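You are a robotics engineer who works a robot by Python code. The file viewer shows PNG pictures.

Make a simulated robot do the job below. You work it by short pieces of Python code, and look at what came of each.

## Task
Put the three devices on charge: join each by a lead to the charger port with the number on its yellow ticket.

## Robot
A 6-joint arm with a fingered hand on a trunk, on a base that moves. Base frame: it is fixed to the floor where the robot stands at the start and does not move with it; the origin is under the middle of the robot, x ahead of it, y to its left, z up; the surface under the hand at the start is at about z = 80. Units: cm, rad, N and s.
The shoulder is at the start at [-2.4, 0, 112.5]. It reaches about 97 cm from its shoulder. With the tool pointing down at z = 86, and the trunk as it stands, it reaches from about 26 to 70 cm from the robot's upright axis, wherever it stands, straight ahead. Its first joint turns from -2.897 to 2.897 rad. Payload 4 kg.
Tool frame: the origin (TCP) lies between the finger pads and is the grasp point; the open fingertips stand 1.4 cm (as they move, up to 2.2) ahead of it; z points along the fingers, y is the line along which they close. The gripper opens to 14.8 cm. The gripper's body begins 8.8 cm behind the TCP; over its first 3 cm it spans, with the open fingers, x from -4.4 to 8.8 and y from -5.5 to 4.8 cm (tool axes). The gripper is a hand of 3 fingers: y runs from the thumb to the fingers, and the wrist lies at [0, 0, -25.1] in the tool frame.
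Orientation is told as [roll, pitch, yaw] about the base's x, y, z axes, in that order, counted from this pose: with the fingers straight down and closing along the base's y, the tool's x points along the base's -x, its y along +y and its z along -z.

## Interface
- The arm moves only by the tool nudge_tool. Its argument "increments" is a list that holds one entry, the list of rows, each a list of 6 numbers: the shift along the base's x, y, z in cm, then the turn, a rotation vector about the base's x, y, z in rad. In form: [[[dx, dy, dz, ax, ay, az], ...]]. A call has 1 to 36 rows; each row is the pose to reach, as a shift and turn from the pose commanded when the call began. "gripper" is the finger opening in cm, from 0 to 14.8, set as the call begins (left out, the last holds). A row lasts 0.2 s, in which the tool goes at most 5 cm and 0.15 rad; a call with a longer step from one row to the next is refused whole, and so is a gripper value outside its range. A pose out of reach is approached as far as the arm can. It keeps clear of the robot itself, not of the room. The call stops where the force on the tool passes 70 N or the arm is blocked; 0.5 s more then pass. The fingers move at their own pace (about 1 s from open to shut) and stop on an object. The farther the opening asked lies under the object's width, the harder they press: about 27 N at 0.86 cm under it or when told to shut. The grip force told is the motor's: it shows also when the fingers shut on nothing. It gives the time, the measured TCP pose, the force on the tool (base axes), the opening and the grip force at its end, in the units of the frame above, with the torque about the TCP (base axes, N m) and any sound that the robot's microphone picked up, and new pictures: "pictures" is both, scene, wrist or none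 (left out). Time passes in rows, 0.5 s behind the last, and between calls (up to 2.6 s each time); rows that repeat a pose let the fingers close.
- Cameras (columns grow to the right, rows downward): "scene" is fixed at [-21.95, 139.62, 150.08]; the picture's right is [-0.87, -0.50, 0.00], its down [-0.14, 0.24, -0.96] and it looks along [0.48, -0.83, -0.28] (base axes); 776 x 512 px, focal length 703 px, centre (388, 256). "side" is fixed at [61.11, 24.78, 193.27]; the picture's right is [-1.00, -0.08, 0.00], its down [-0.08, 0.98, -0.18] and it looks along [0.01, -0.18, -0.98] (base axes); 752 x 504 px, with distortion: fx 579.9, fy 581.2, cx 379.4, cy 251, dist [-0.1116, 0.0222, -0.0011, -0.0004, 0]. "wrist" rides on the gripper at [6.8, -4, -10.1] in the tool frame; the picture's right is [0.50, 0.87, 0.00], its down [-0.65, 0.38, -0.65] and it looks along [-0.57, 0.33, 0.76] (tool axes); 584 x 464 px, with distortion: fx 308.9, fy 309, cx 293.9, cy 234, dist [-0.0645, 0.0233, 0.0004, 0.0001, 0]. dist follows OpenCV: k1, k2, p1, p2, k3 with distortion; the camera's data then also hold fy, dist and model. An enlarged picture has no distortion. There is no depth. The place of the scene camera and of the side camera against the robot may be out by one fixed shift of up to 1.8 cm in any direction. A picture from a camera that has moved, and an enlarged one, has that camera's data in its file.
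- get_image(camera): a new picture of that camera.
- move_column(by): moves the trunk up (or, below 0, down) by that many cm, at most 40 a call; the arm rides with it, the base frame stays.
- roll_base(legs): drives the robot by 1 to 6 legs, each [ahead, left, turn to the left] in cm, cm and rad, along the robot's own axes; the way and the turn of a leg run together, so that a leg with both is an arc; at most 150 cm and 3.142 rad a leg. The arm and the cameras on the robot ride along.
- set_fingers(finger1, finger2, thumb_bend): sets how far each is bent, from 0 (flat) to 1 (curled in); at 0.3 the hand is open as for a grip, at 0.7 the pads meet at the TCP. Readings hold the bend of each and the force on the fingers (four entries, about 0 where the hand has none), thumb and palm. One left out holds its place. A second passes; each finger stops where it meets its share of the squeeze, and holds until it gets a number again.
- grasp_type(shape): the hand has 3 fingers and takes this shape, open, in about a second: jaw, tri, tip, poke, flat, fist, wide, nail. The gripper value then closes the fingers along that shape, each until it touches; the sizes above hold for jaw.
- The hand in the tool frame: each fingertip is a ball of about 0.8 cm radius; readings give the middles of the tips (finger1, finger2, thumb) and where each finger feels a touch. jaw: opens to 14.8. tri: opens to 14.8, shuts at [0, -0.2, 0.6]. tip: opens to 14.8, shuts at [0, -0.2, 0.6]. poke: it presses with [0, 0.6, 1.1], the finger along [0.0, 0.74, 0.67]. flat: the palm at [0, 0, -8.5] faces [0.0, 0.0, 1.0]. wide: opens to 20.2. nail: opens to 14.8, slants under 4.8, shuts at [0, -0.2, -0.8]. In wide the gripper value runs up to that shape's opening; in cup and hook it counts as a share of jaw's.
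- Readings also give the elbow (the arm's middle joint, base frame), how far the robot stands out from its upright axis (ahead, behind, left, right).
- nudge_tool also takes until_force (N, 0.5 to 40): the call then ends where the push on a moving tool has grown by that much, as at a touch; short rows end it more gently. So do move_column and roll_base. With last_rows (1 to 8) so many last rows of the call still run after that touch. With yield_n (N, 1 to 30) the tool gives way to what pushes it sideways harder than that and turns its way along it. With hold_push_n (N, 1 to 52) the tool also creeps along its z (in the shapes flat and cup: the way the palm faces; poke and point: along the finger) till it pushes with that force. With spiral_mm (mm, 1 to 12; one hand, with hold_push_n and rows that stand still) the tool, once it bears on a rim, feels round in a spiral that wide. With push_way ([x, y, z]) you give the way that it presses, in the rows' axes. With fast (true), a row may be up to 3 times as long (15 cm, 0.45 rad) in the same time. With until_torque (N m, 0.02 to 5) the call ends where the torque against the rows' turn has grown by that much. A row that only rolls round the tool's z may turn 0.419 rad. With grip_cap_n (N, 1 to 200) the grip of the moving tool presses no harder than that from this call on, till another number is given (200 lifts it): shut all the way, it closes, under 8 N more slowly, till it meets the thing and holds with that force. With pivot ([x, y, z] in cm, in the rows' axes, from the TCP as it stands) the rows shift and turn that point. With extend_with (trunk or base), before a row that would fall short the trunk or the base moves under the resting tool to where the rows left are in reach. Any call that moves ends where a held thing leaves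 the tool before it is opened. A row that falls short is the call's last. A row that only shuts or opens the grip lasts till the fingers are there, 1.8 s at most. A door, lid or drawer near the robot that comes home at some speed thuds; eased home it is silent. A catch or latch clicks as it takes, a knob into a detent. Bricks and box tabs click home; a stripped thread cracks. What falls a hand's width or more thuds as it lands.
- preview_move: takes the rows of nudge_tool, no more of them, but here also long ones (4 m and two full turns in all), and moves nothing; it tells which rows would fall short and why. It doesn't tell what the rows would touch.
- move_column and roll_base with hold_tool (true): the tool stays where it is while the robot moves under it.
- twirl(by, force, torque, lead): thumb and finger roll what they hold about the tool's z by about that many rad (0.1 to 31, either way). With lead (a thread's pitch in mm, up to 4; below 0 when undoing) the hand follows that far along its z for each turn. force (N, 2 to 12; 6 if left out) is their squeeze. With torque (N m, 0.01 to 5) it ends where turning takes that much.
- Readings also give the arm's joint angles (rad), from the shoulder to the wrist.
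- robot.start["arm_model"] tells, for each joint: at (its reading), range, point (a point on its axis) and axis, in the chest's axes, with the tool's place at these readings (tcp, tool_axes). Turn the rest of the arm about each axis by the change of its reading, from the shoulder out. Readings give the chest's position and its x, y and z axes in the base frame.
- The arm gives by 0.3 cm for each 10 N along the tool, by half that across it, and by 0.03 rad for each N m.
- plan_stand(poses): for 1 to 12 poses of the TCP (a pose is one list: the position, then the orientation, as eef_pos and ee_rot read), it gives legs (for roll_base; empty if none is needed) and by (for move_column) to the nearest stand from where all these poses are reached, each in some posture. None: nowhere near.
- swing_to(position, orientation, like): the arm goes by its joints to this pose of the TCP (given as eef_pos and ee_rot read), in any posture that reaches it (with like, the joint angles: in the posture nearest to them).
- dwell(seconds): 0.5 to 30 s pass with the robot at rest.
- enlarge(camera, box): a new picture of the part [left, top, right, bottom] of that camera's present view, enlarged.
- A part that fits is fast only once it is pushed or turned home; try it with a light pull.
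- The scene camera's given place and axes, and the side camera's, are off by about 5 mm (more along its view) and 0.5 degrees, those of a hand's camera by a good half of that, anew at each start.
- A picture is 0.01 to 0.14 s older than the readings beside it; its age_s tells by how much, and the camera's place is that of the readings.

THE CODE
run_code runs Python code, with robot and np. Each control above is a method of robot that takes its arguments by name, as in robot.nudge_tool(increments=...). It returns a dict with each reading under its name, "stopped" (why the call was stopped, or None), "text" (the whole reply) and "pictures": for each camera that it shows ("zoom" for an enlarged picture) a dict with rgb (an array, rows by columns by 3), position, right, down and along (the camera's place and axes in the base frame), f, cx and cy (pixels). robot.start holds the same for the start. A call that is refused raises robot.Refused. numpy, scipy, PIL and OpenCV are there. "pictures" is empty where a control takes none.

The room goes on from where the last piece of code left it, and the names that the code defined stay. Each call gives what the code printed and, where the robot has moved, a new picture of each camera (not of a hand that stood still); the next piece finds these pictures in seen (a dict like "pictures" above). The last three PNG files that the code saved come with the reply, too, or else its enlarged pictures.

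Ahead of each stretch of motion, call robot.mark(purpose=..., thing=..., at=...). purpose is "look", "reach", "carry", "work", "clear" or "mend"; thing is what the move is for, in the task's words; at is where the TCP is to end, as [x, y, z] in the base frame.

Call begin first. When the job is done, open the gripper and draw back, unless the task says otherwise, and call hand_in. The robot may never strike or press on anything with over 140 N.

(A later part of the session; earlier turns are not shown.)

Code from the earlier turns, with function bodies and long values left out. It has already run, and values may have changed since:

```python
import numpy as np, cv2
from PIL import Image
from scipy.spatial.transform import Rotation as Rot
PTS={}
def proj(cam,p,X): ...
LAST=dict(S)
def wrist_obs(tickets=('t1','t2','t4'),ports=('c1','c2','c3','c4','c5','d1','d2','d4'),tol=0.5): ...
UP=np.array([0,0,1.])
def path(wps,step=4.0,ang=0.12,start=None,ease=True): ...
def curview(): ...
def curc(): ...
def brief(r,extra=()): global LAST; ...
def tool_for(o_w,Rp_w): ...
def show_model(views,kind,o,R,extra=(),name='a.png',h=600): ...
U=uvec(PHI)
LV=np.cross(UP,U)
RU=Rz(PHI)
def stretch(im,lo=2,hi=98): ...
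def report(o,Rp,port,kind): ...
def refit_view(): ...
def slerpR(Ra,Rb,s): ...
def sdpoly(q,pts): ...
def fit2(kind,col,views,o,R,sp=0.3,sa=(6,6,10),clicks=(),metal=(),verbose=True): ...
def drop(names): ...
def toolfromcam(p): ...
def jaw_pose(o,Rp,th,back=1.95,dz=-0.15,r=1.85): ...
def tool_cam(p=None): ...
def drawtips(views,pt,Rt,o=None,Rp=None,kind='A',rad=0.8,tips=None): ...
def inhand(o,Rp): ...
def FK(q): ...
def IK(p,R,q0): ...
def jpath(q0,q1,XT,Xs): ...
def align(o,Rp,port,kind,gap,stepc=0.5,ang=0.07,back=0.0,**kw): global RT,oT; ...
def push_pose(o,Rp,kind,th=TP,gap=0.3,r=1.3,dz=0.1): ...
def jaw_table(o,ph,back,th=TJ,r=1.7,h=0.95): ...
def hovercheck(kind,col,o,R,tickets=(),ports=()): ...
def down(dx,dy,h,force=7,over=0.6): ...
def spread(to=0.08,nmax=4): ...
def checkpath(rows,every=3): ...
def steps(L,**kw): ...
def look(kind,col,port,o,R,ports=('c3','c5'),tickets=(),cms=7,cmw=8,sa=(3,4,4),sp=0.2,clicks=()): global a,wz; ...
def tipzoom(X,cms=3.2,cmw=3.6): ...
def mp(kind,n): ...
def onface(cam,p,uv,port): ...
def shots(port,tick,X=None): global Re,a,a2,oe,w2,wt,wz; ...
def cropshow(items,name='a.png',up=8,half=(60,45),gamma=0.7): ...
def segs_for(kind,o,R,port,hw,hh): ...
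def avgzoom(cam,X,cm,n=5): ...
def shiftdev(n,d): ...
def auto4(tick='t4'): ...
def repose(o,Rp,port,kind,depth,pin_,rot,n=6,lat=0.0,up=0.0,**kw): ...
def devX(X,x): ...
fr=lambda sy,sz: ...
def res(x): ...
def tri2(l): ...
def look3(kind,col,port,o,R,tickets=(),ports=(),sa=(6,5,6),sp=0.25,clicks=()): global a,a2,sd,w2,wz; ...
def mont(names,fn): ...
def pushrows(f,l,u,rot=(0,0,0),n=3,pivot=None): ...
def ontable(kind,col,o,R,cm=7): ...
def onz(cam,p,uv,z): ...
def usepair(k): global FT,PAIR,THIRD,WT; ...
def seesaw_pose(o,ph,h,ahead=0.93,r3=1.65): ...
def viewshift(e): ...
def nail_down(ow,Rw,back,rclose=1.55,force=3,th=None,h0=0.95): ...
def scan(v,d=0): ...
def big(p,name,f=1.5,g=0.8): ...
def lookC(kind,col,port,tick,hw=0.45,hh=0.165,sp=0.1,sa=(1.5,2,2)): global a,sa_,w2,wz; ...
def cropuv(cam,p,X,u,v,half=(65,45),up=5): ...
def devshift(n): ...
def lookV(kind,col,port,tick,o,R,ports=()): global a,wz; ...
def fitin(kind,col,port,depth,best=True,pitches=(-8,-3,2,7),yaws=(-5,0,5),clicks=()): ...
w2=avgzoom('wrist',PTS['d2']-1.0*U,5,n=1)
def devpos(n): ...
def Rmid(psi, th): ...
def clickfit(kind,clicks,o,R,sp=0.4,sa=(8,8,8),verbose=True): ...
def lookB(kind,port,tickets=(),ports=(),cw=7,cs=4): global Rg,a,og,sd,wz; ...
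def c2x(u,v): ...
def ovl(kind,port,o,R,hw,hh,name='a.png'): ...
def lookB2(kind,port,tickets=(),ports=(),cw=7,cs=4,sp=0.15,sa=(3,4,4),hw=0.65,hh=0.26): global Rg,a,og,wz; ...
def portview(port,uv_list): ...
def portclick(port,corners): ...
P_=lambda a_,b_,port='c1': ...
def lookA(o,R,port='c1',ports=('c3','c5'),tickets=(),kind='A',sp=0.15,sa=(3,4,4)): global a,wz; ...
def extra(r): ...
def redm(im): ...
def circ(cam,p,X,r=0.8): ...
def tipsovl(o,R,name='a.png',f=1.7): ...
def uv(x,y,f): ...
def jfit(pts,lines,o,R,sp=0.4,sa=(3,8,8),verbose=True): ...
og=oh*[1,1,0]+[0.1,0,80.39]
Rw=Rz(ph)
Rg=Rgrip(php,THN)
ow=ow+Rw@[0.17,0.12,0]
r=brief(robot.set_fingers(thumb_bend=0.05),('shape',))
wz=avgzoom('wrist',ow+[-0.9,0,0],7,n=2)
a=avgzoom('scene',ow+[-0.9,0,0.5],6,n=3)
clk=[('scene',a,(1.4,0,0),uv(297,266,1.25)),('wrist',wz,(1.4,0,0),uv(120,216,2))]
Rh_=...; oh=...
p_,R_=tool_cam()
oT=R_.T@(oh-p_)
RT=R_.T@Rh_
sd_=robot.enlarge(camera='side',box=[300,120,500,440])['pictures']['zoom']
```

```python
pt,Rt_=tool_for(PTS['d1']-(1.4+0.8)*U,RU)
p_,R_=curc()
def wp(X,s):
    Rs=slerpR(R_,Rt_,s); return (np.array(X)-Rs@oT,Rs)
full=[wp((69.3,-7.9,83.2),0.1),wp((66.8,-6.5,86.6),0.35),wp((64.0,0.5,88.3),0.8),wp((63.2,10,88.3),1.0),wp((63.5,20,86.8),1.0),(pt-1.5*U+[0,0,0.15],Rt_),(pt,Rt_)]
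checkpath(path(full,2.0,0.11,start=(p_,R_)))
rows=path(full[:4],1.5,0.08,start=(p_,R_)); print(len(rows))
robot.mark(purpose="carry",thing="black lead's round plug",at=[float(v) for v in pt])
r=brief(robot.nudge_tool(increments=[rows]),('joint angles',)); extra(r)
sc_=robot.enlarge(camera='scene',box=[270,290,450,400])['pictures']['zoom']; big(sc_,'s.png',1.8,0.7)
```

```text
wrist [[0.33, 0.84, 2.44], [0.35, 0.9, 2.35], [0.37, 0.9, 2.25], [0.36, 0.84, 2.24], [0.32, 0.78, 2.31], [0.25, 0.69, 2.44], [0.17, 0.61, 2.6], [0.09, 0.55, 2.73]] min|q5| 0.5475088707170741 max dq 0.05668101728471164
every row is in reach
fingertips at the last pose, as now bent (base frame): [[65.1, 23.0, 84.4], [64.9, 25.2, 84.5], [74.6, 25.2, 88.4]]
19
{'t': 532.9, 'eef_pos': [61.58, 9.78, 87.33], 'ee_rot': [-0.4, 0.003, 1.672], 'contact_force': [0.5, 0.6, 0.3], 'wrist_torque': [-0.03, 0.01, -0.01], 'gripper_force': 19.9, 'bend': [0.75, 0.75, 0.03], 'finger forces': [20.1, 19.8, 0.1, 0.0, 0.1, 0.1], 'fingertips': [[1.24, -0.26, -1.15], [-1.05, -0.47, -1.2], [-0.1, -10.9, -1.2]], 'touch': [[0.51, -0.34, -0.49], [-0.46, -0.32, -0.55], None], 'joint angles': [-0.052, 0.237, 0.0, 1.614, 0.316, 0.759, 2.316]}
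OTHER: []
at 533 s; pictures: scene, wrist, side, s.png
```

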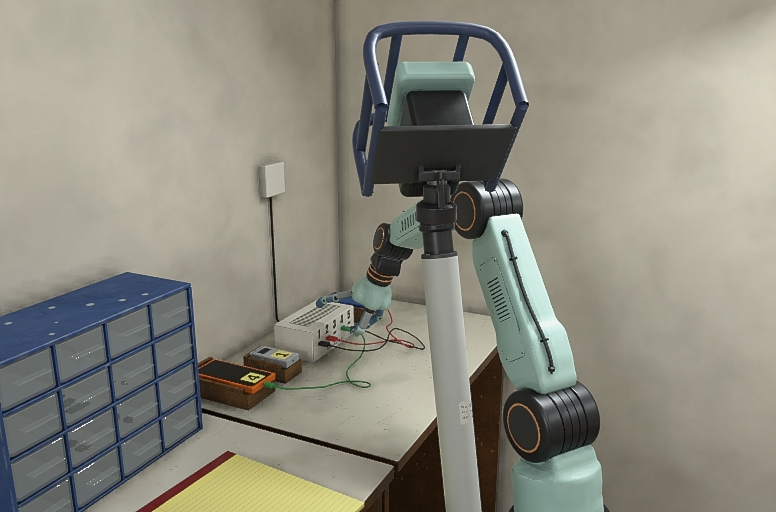

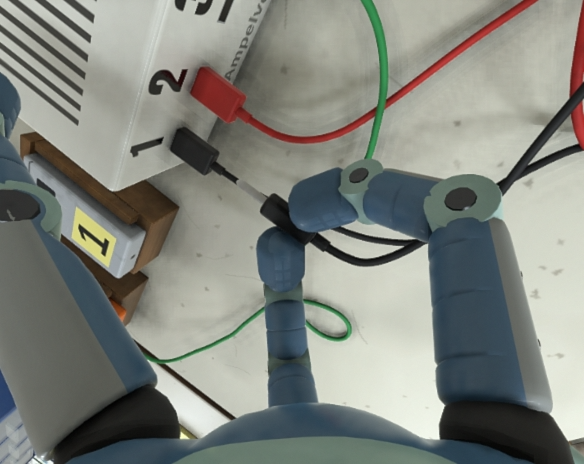

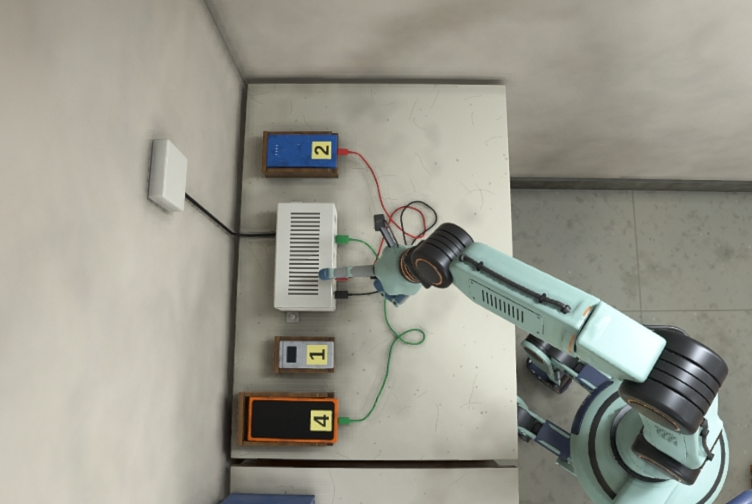

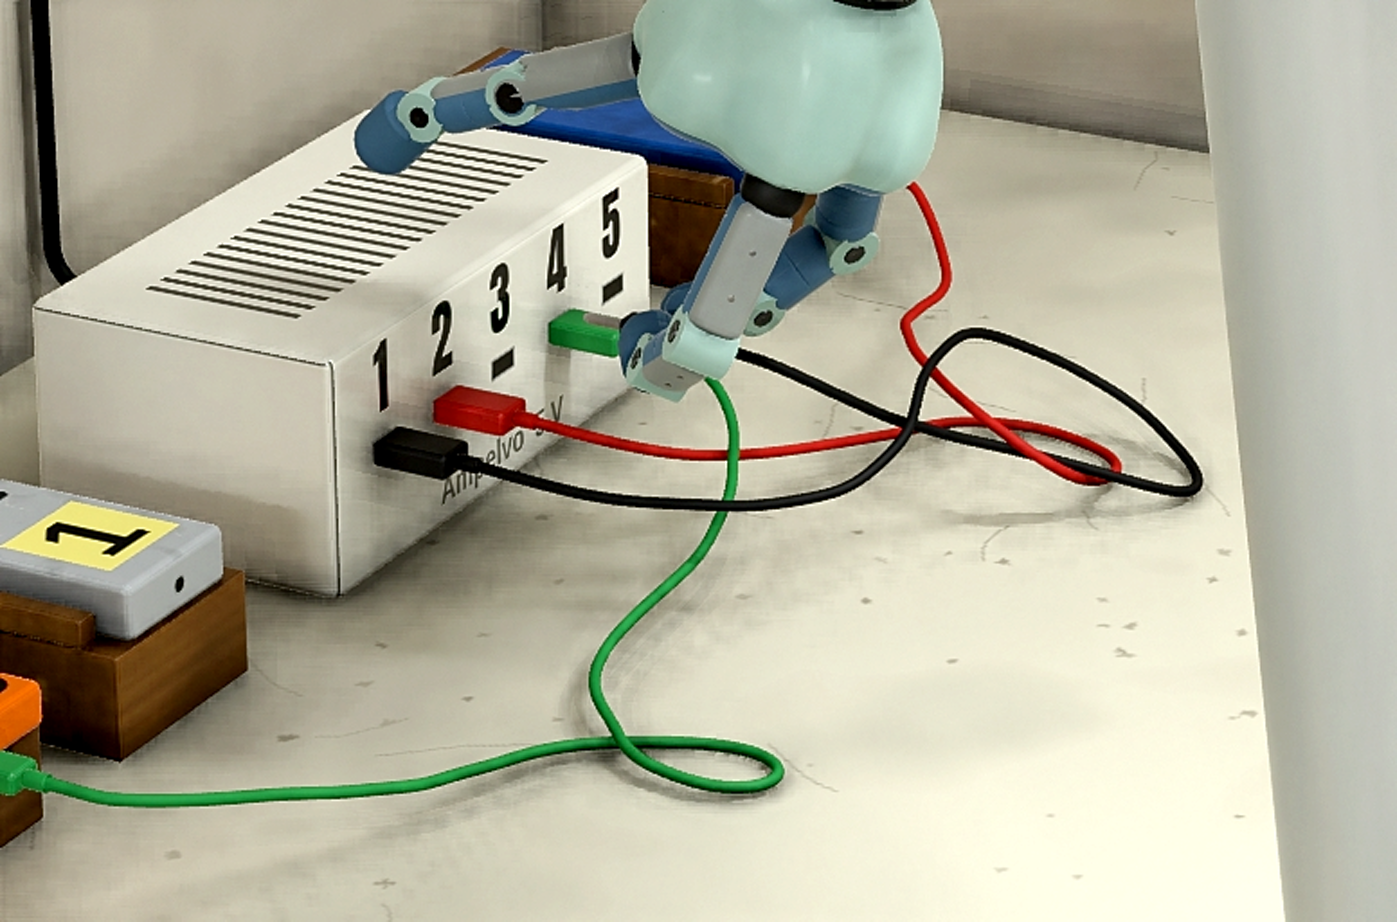

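```python
p_,R_=curc()
rows=path(full[4:],1.5,0.08,start=(p_,R_)); print(len(rows))
r=brief(robot.nudge_tool(increments=[rows]),('joint angles',)); extra(r)
def lookJ(cw=6,cs=5,X=None):
    global a,wz,og,Rg
    robot.get_image(camera='wrist')
    wrist_obs(('t1',),('d1',)); refit_view()
    X=PTS['d1']-1.6*U if X is None else X
    wz=avgzoom('wrist',X,cw,n=2); a=avgzoom('scene',X,cs,n=5)
    p_,R_=tool_cam(); og=p_+R_@oT; Rg=R_@RT; print('rigid:',end=' '); report(og,Rg,'d1','J')
    big(a,'s.png',1.7,0.7); big(wz,'w.png',2,0.7); ovl('J','d1',og,Rg,0.2,0.2)
lookJ()
```

```text
14
{'t': 536.2, 'eef_pos': [65.1, 24.14, 83.41], 'ee_rot': [-0.393, -0.007, 1.679], 'contact_force': [-0.4, 0.0, 0.5], 'wrist_torque': [0.0, -0.02, 0.02], 'gripper_force': 19.1, 'bend': [0.75, 0.75, 0.03], 'finger forces': [20.0, 19.9, 0.1, 0.0, 0.1, 0.0], 'fingertips': [[1.24, -0.26, -1.15], [-1.05, -0.47, -1.2], [-0.1, -10.9, -1.2]], 'touch': [[0.53, -0.3, -0.57], [-0.33, -0.27, -0.46], None], 'joint angles': [-0.361, 0.251, 0.0, 1.74, 0.106, 0.571, 2.717]}
OTHER: []
[('t1', array([0.05, 0.21])), ('d1', 'no')]
view e [ 0.161 -0.112 -0.052  0.     0.001 -0.   ] res [-0.002 -0.     0.008  0.003 -0.002  0.004 -0.005 -0.012]
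rigid: tip rel. port (ahead,left,up) [-0.856 -0.26  -0.024] angles rel [0.4 0.1 0.3]
at 536 s; pictures: scene, wrist, side, s.png, w.png, a.png
```

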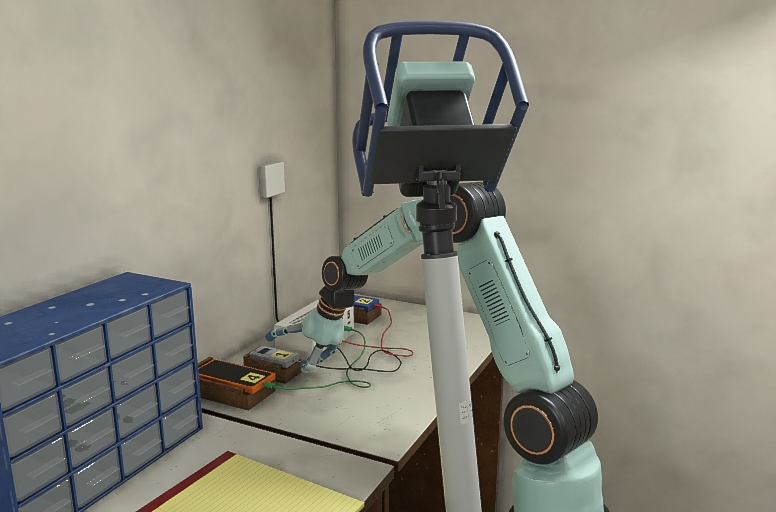

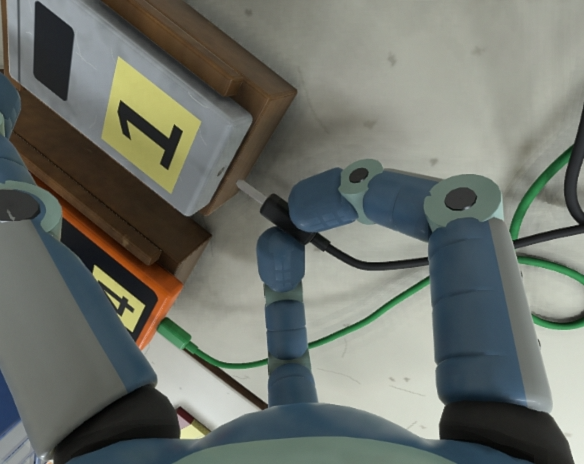

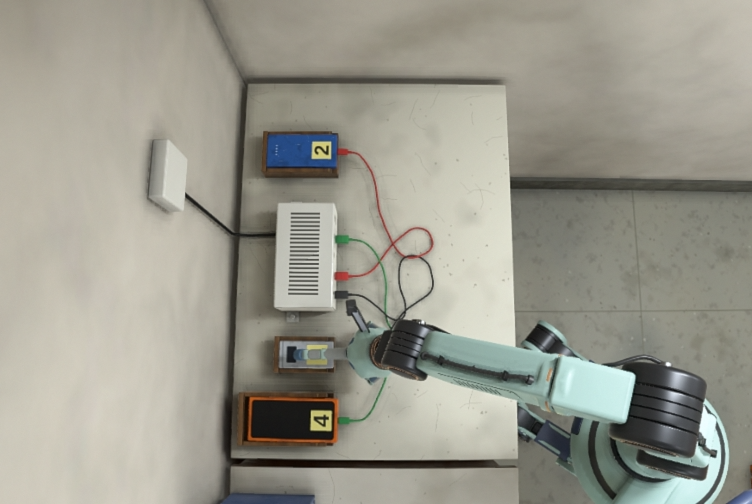

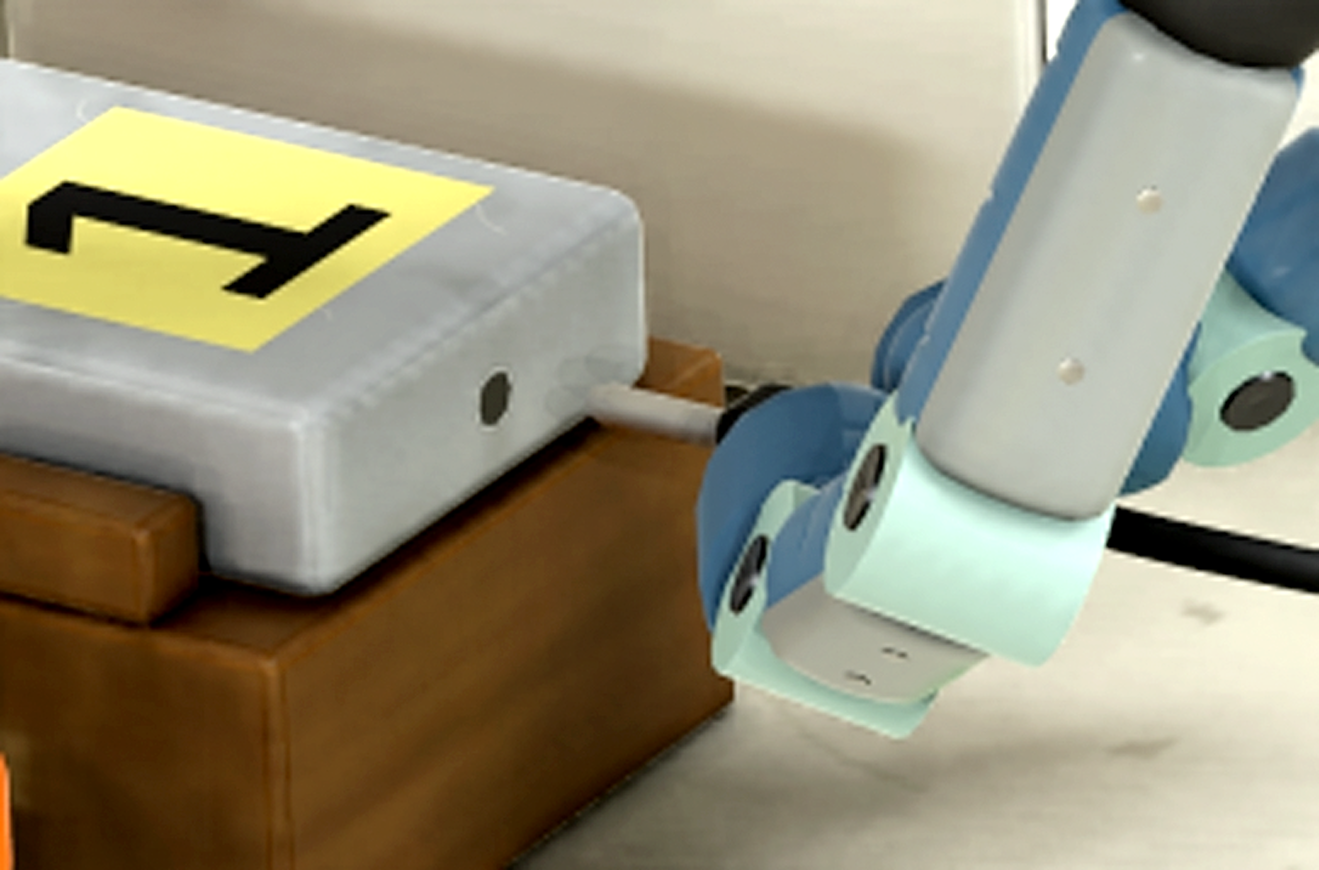

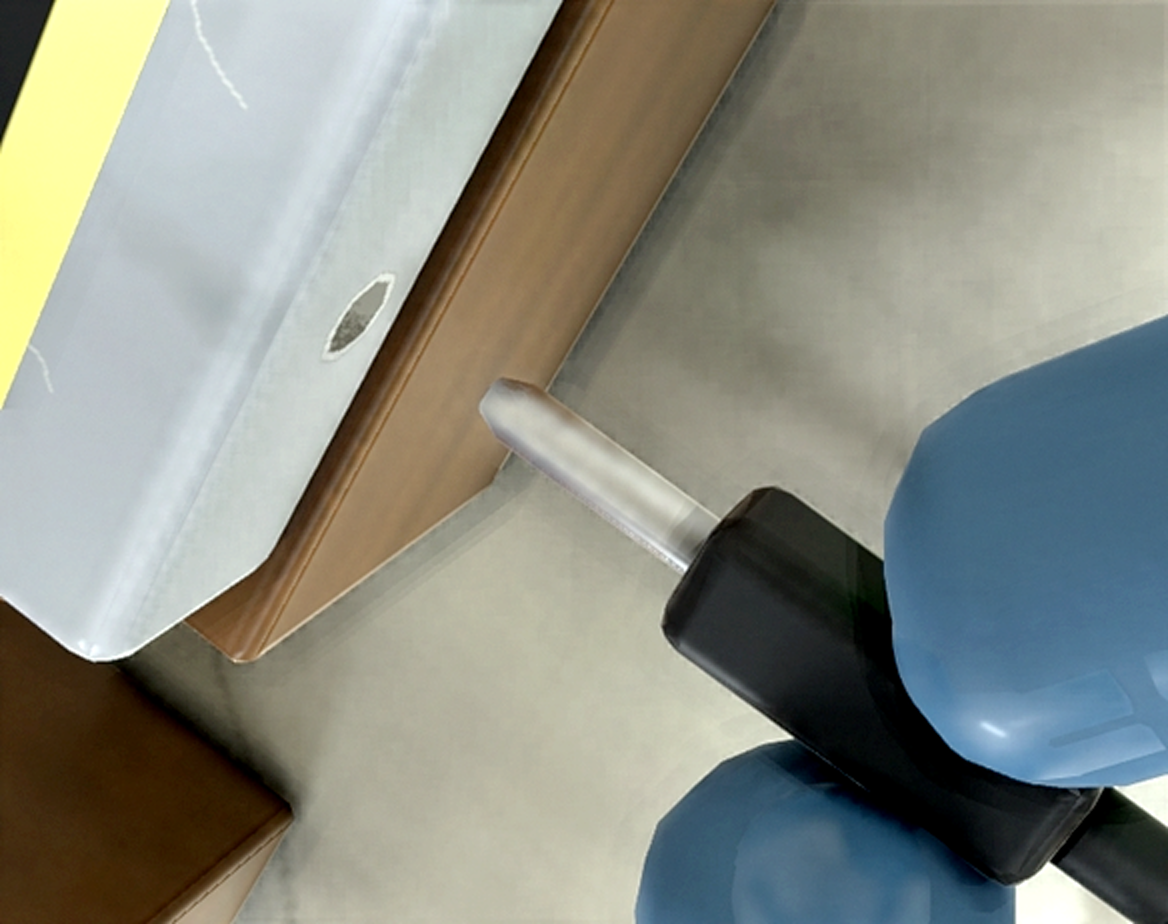

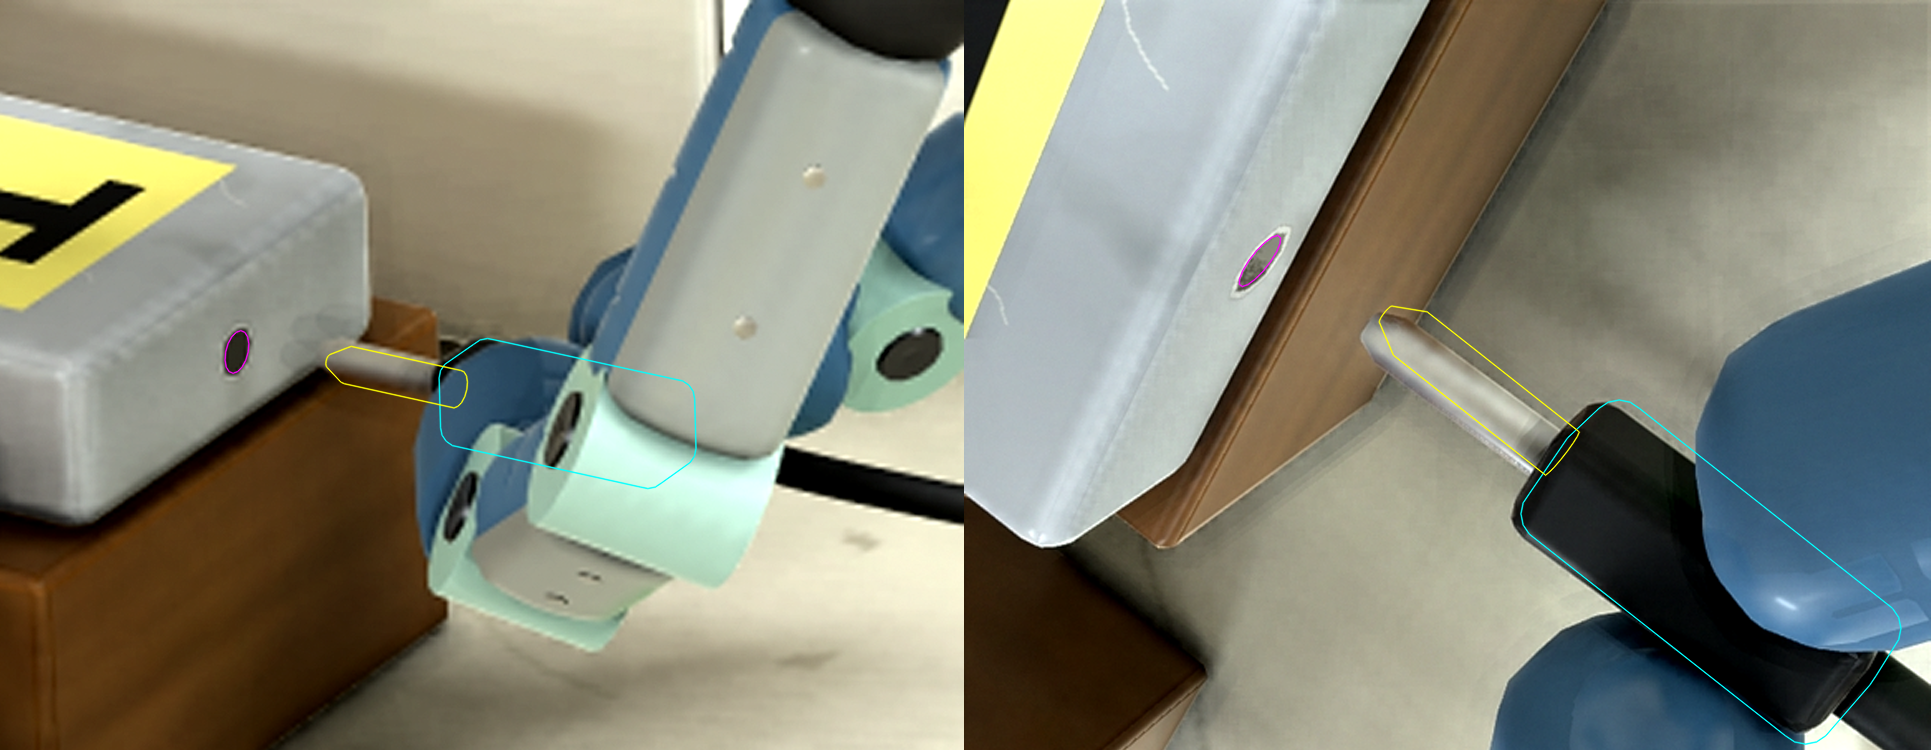

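```python
clk=[('scene',a,(1.4,0,0),uv(582,398,1.7)),('wrist',wz,(1.4,0,0),uv(489,394,2))]
oh,Rh_=jfit(clk,[('scene',a,uv(625,405,1.7)),('scene',a,uv(708,424,1.7)),('wrist',wz,uv(530,423,2)),('wrist',wz,uv(698,541,2)),('wrist',wz,uv(1079,828,2))],og,Rg,sp=0.2,sa=(1,4,4))
report(oh,Rh_,'d1','J'); inhand(oh,Rh_)
oh2,Rh2=fit2('J','black',[('wrist',wz)],oh,Rh_,sp=0.05,sa=(8,2,2),clicks=clk); report(oh2,Rh2,'d1','J')
ovl('J','d1',oh,Rh_,0.2,0.2)
a2=avgzoom('scene',PTS['d1']-0.9*U,2.5,n=8)
cropshow([('scene',a2,PTS['d1']-1.0*U,[([oh+Rh_@[1.4,0,0],oh+Rh_@[0,0,0]],(255,0,0)),([PTS['d1']-0.2*UP,PTS['d1']+0.2*UP],(0,255,0)),([PTS['d1']-0.2*LV,PTS['d1']+0.2*LV],(0,255,0))])],name='s.png',up=7,half=(100,45))
```

```text
jfit o [66.698 24.153 84.245] rpy [ 0.4 -0.5  6.5] res [ 0.04  0.   -0.02 -0.02 -0.01  0.    0.   -0.03  0.01]
tip rel. port (ahead,left,up) [-0.789 -0.189  0.084] angles rel [ 0.4 -0.5  2.2]
tips [[-1.76, -1.32, 0.26], [-1.57, 0.97, 0.38], [8.09, -0.03, 4.29]]
touch [[-1.5, -0.61, -0.27], [-1.48, 0.25, -0.38]]
hand rel [  0.1 -22.   -0.3]
plug o [66.694 24.16  84.231] rpy [ 6.4 -0.9  7.3] sd [0.01 0.03 0.04] [5.2 0.9 0.7] n,rms [(89, 0.024)] clk [ 0.04  0.02 -0.04 -0.01]
tip rel. port (ahead,left,up) [-0.794 -0.161  0.081] angles rel [ 6.4 -0.9  3. ]
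at 536 s; pictures: a.png, s.png
```

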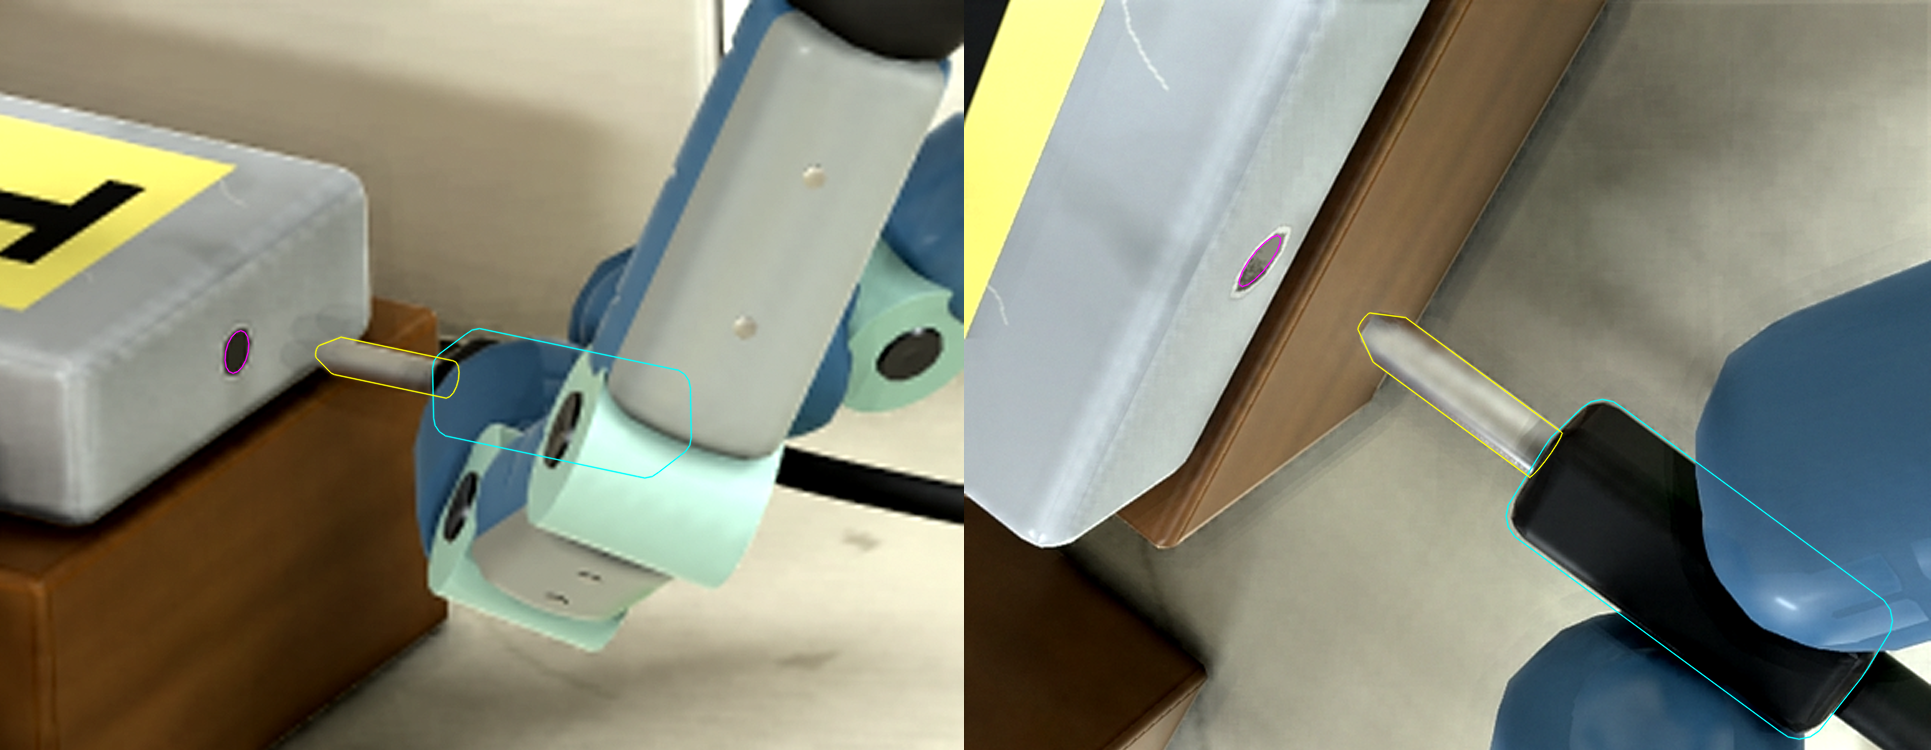

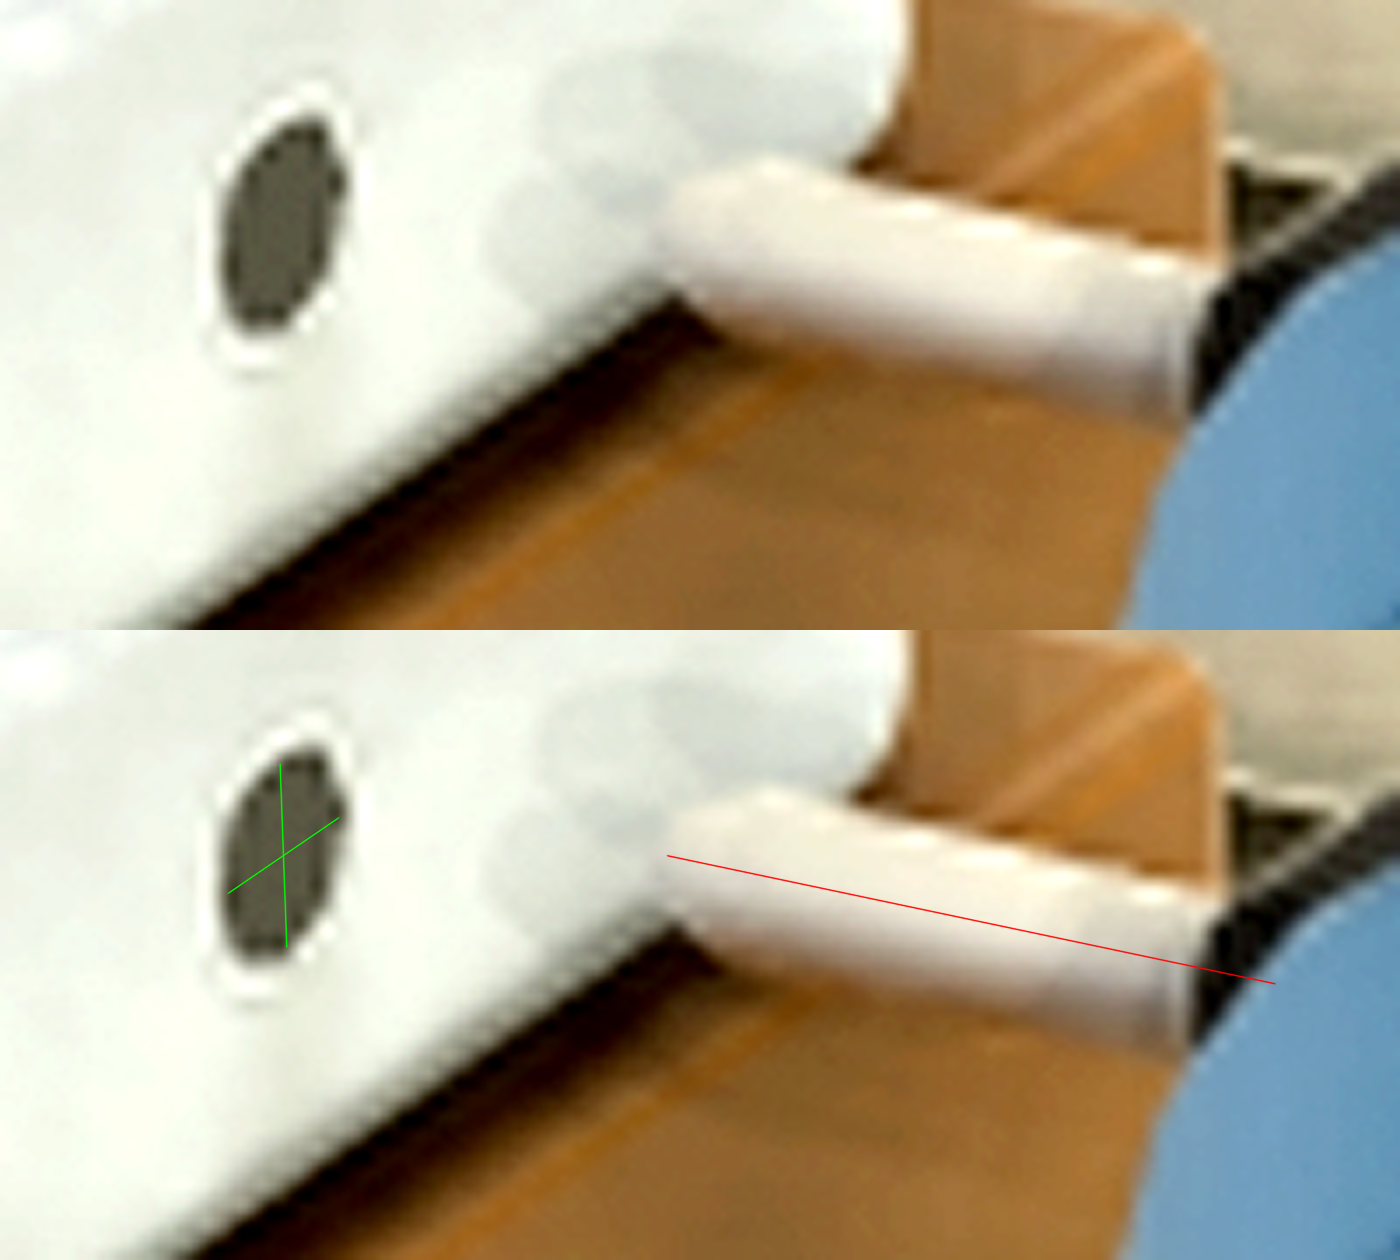

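```python
oa=(oh+oh2)/2; Ra=RU@Rot.from_euler('xyz',[0,-0.6,2.5],degrees=True).as_matrix()
oa=PTS['d1']+RU@np.array([-0.80,-0.18,0.08])-Ra@[1.4,0,0]
rows=align(oa,Ra,'d1','J',0.17,stepc=0.2)
robot.mark(purpose="work",thing="black lead's round plug into the grey device",at=[float(v) for v in np.array(LAST['eef_pos'])+2.2*U])
r=brief(robot.nudge_tool(increments=[rows])); extra(r)
def pinshow(o,R):
    global a2,w2
    a2=avgzoom('scene',PTS['d1']-0.7*U,2.5,n=8); w2=avgzoom('wrist',PTS['d1']-0.9*U,3.2,n=2)
    S=[([o+R@[1.4,0,0],o+R@[0,0,0]],(255,0,0)),([PTS['d1']-0.2*UP,PTS['d1']+0.2*UP],(0,255,0)),([PTS['d1']-0.2*LV,PTS['d1']+0.2*LV],(0,255,0)),([PTS['d1'],PTS['d1']-1.6*U],(0,0,255))]
    cropshow([('scene',a2,PTS['d1']-0.7*U,S)],name='s.png',up=7,half=(80,40))
    f=2; im=cv2.resize(stretch(w2['rgb']),None,fx=f,fy=f,interpolation=cv2.INTER_CUBIC)
    for P,col in S:
        q=(proj('wrist',w2,np.array(P))+0.5)*f-0.5; cv2.polylines(im,[np.round(q*16).astype(np.int32)],False,col,1,cv2.LINE_AA,4)
    Image.fromarray(im).save('w.png')
lookJ(); pinshow(og,Rg)
```

```text
n 4 q end [-0.381  0.265  0.     1.717  0.05   0.582  2.822] f1 tip [-3.326 -1.315  0.256]
{'t': 537.4, 'eef_pos': [65.85, 24.38, 83.36], 'ee_rot': [-0.38, -0.002, 1.634], 'contact_force': [0.3, -0.2, -0.2], 'wrist_torque': [-0.01, -0.05, 0.0], 'gripper_force': 19.8, 'bend': [0.75, 0.75, 0.03], 'finger forces': [20.0, 19.9, 0.0, 0.1, 0.0, 0.0], 'fingertips': [[1.24, -0.26, -1.15], [-1.05, -0.47, -1.2], [-0.1, -10.9, -1.2]], 'touch': [[0.55, -0.25, -0.48], [-0.41, -0.25, -0.52], None]}
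OTHER: []
[('t1', array([-0.09,  0.22])), ('d1', 'no')]
view e [ 0.045 -0.216 -0.083  0.     0.     0.   ] res [-0.001  0.002  0.004 -0.001  0.003  0.006 -0.004 -0.011]
rigid: tip rel. port (ahead,left,up) [-0.104 -0.016 -0.024] angles rel [-0.3  0.1 -0.1]
at 537 s; pictures: scene, wrist, side, a.png, s.png, w.png
```

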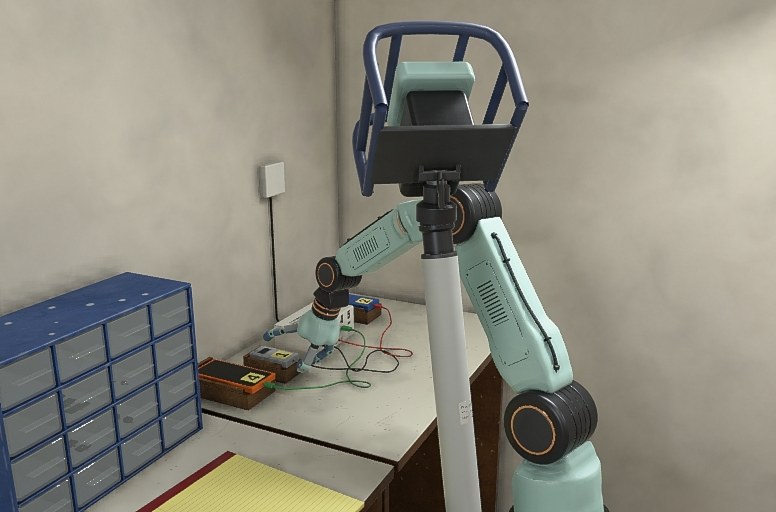

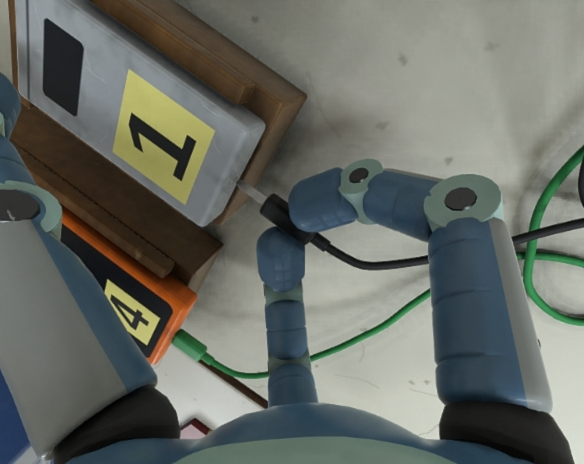

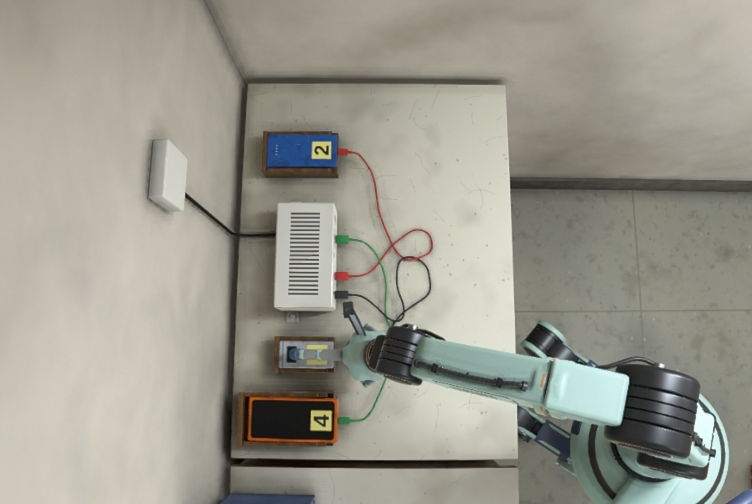

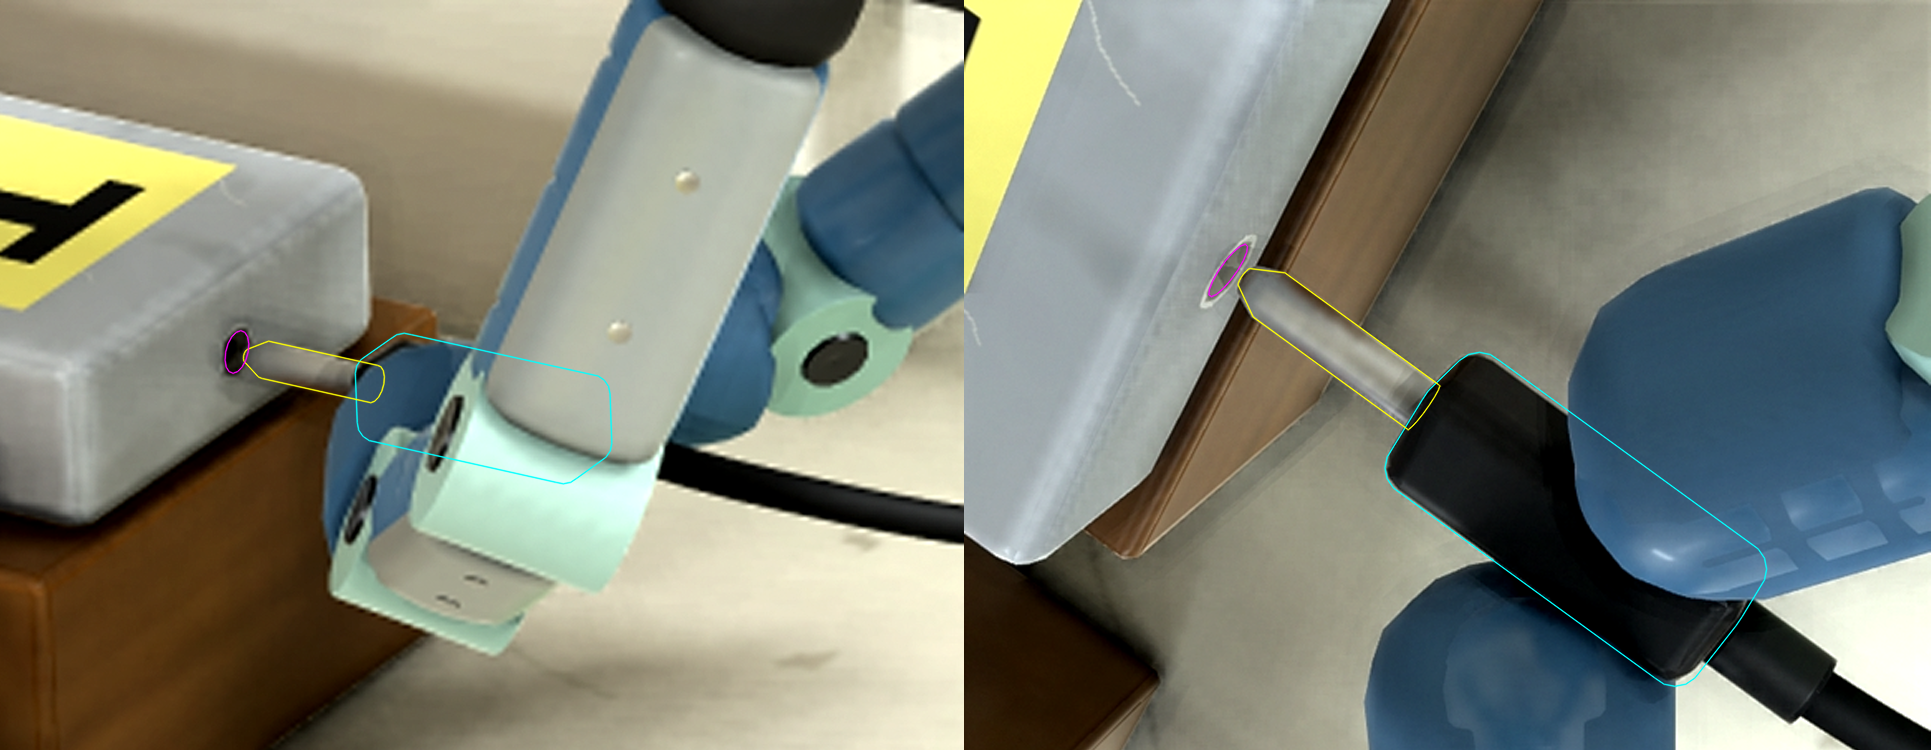

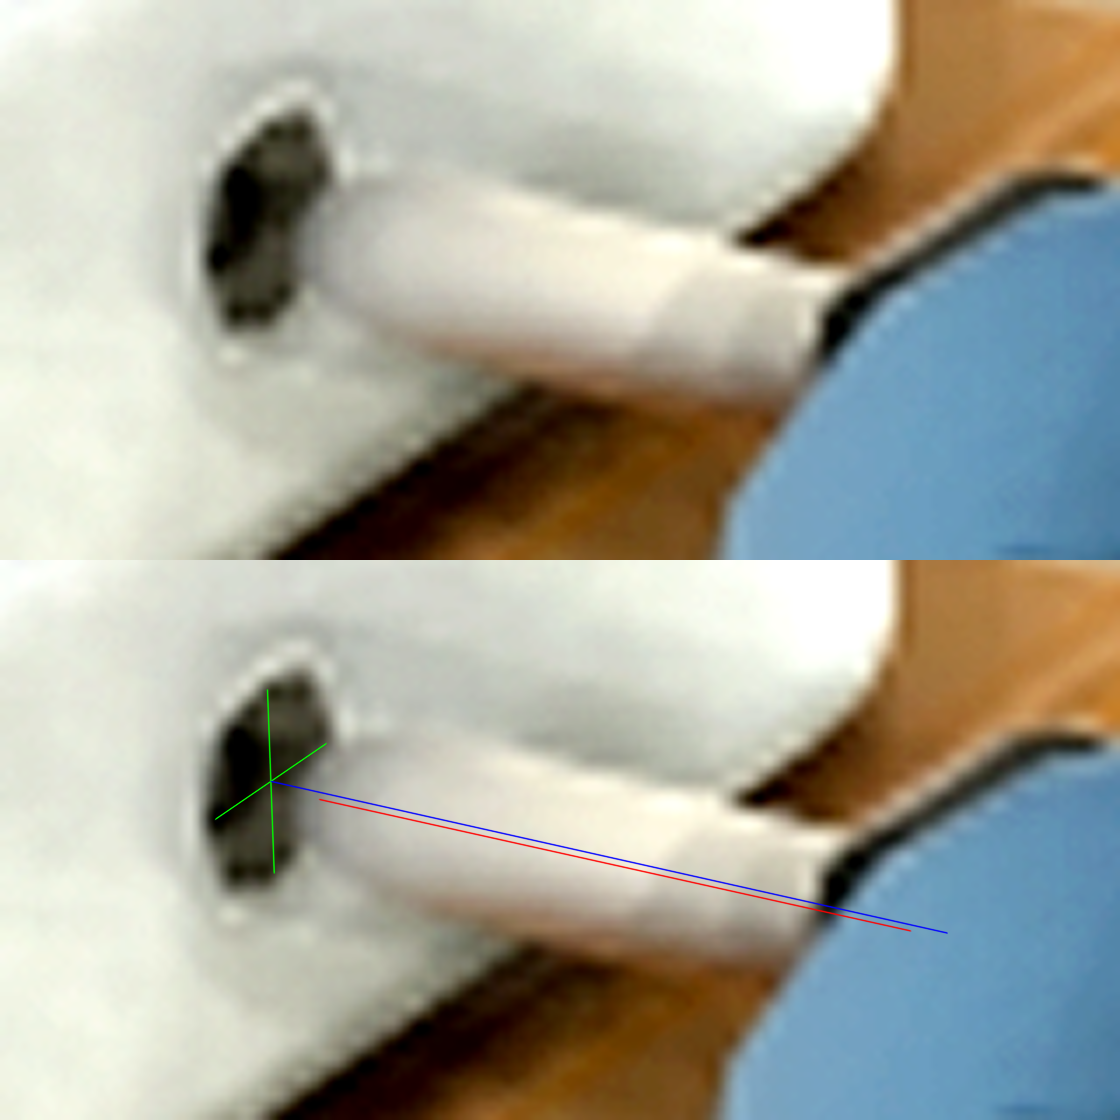

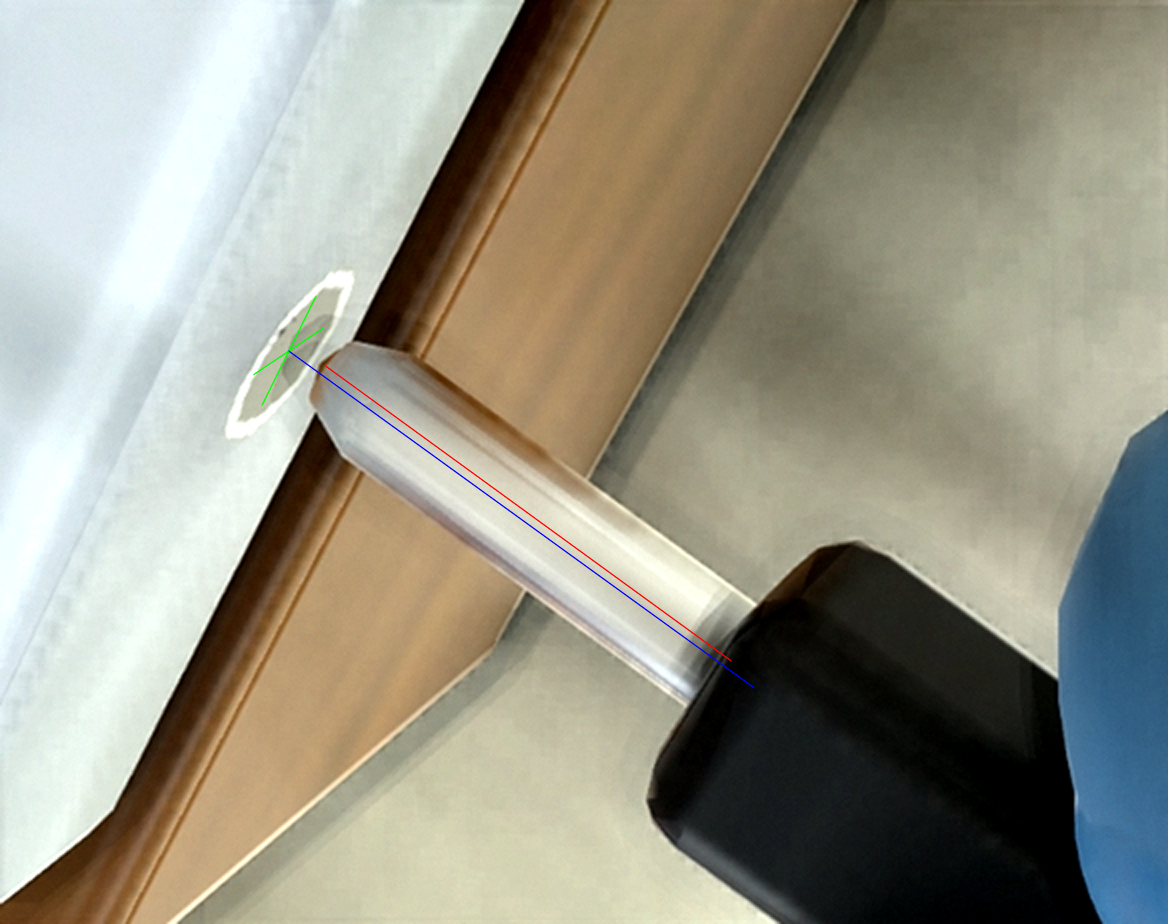

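```python
r=steps([(0.11*i,0.015,0.02) for i in range(1,7)]); extra(r)
lookJ(); pinshow(og,Rg)
```

```text
{'t': 539.0, 'eef_pos': [66.45, 24.5, 83.32], 'ee_rot': [-0.382, -0.004, 1.636], 'contact_force': [-2.1, 0.2, -0.5], 'wrist_torque': [-0.04, -0.03, 0.02], 'gripper_force': 20.2, 'bend': [0.75, 0.75, 0.03], 'finger forces': [20.0, 19.7, 0.0, 0.0, 0.1, 0.0], 'fingertips': [[1.24, -0.26, -1.15], [-1.08, -0.23, -1.24], [-0.1, -10.9, -1.2]], 'touch': [[0.52, -0.32, -0.47], [-0.39, -0.31, -0.44], None]}
OTHER: []
[('t1', array([-0.03,  0.25])), ('d1', 'no')]
view e [ 0.095 -0.212 -0.053  0.001  0.    -0.   ] res [-0.005 -0.001  0.006 -0.     0.001  0.004 -0.001 -0.008]
rigid: tip rel. port (ahead,left,up) [0.385 0.027 0.005] angles rel [-0.2  0.   0. ]
at 539 s; pictures: scene, wrist, side, a.png, s.png, w.png
```

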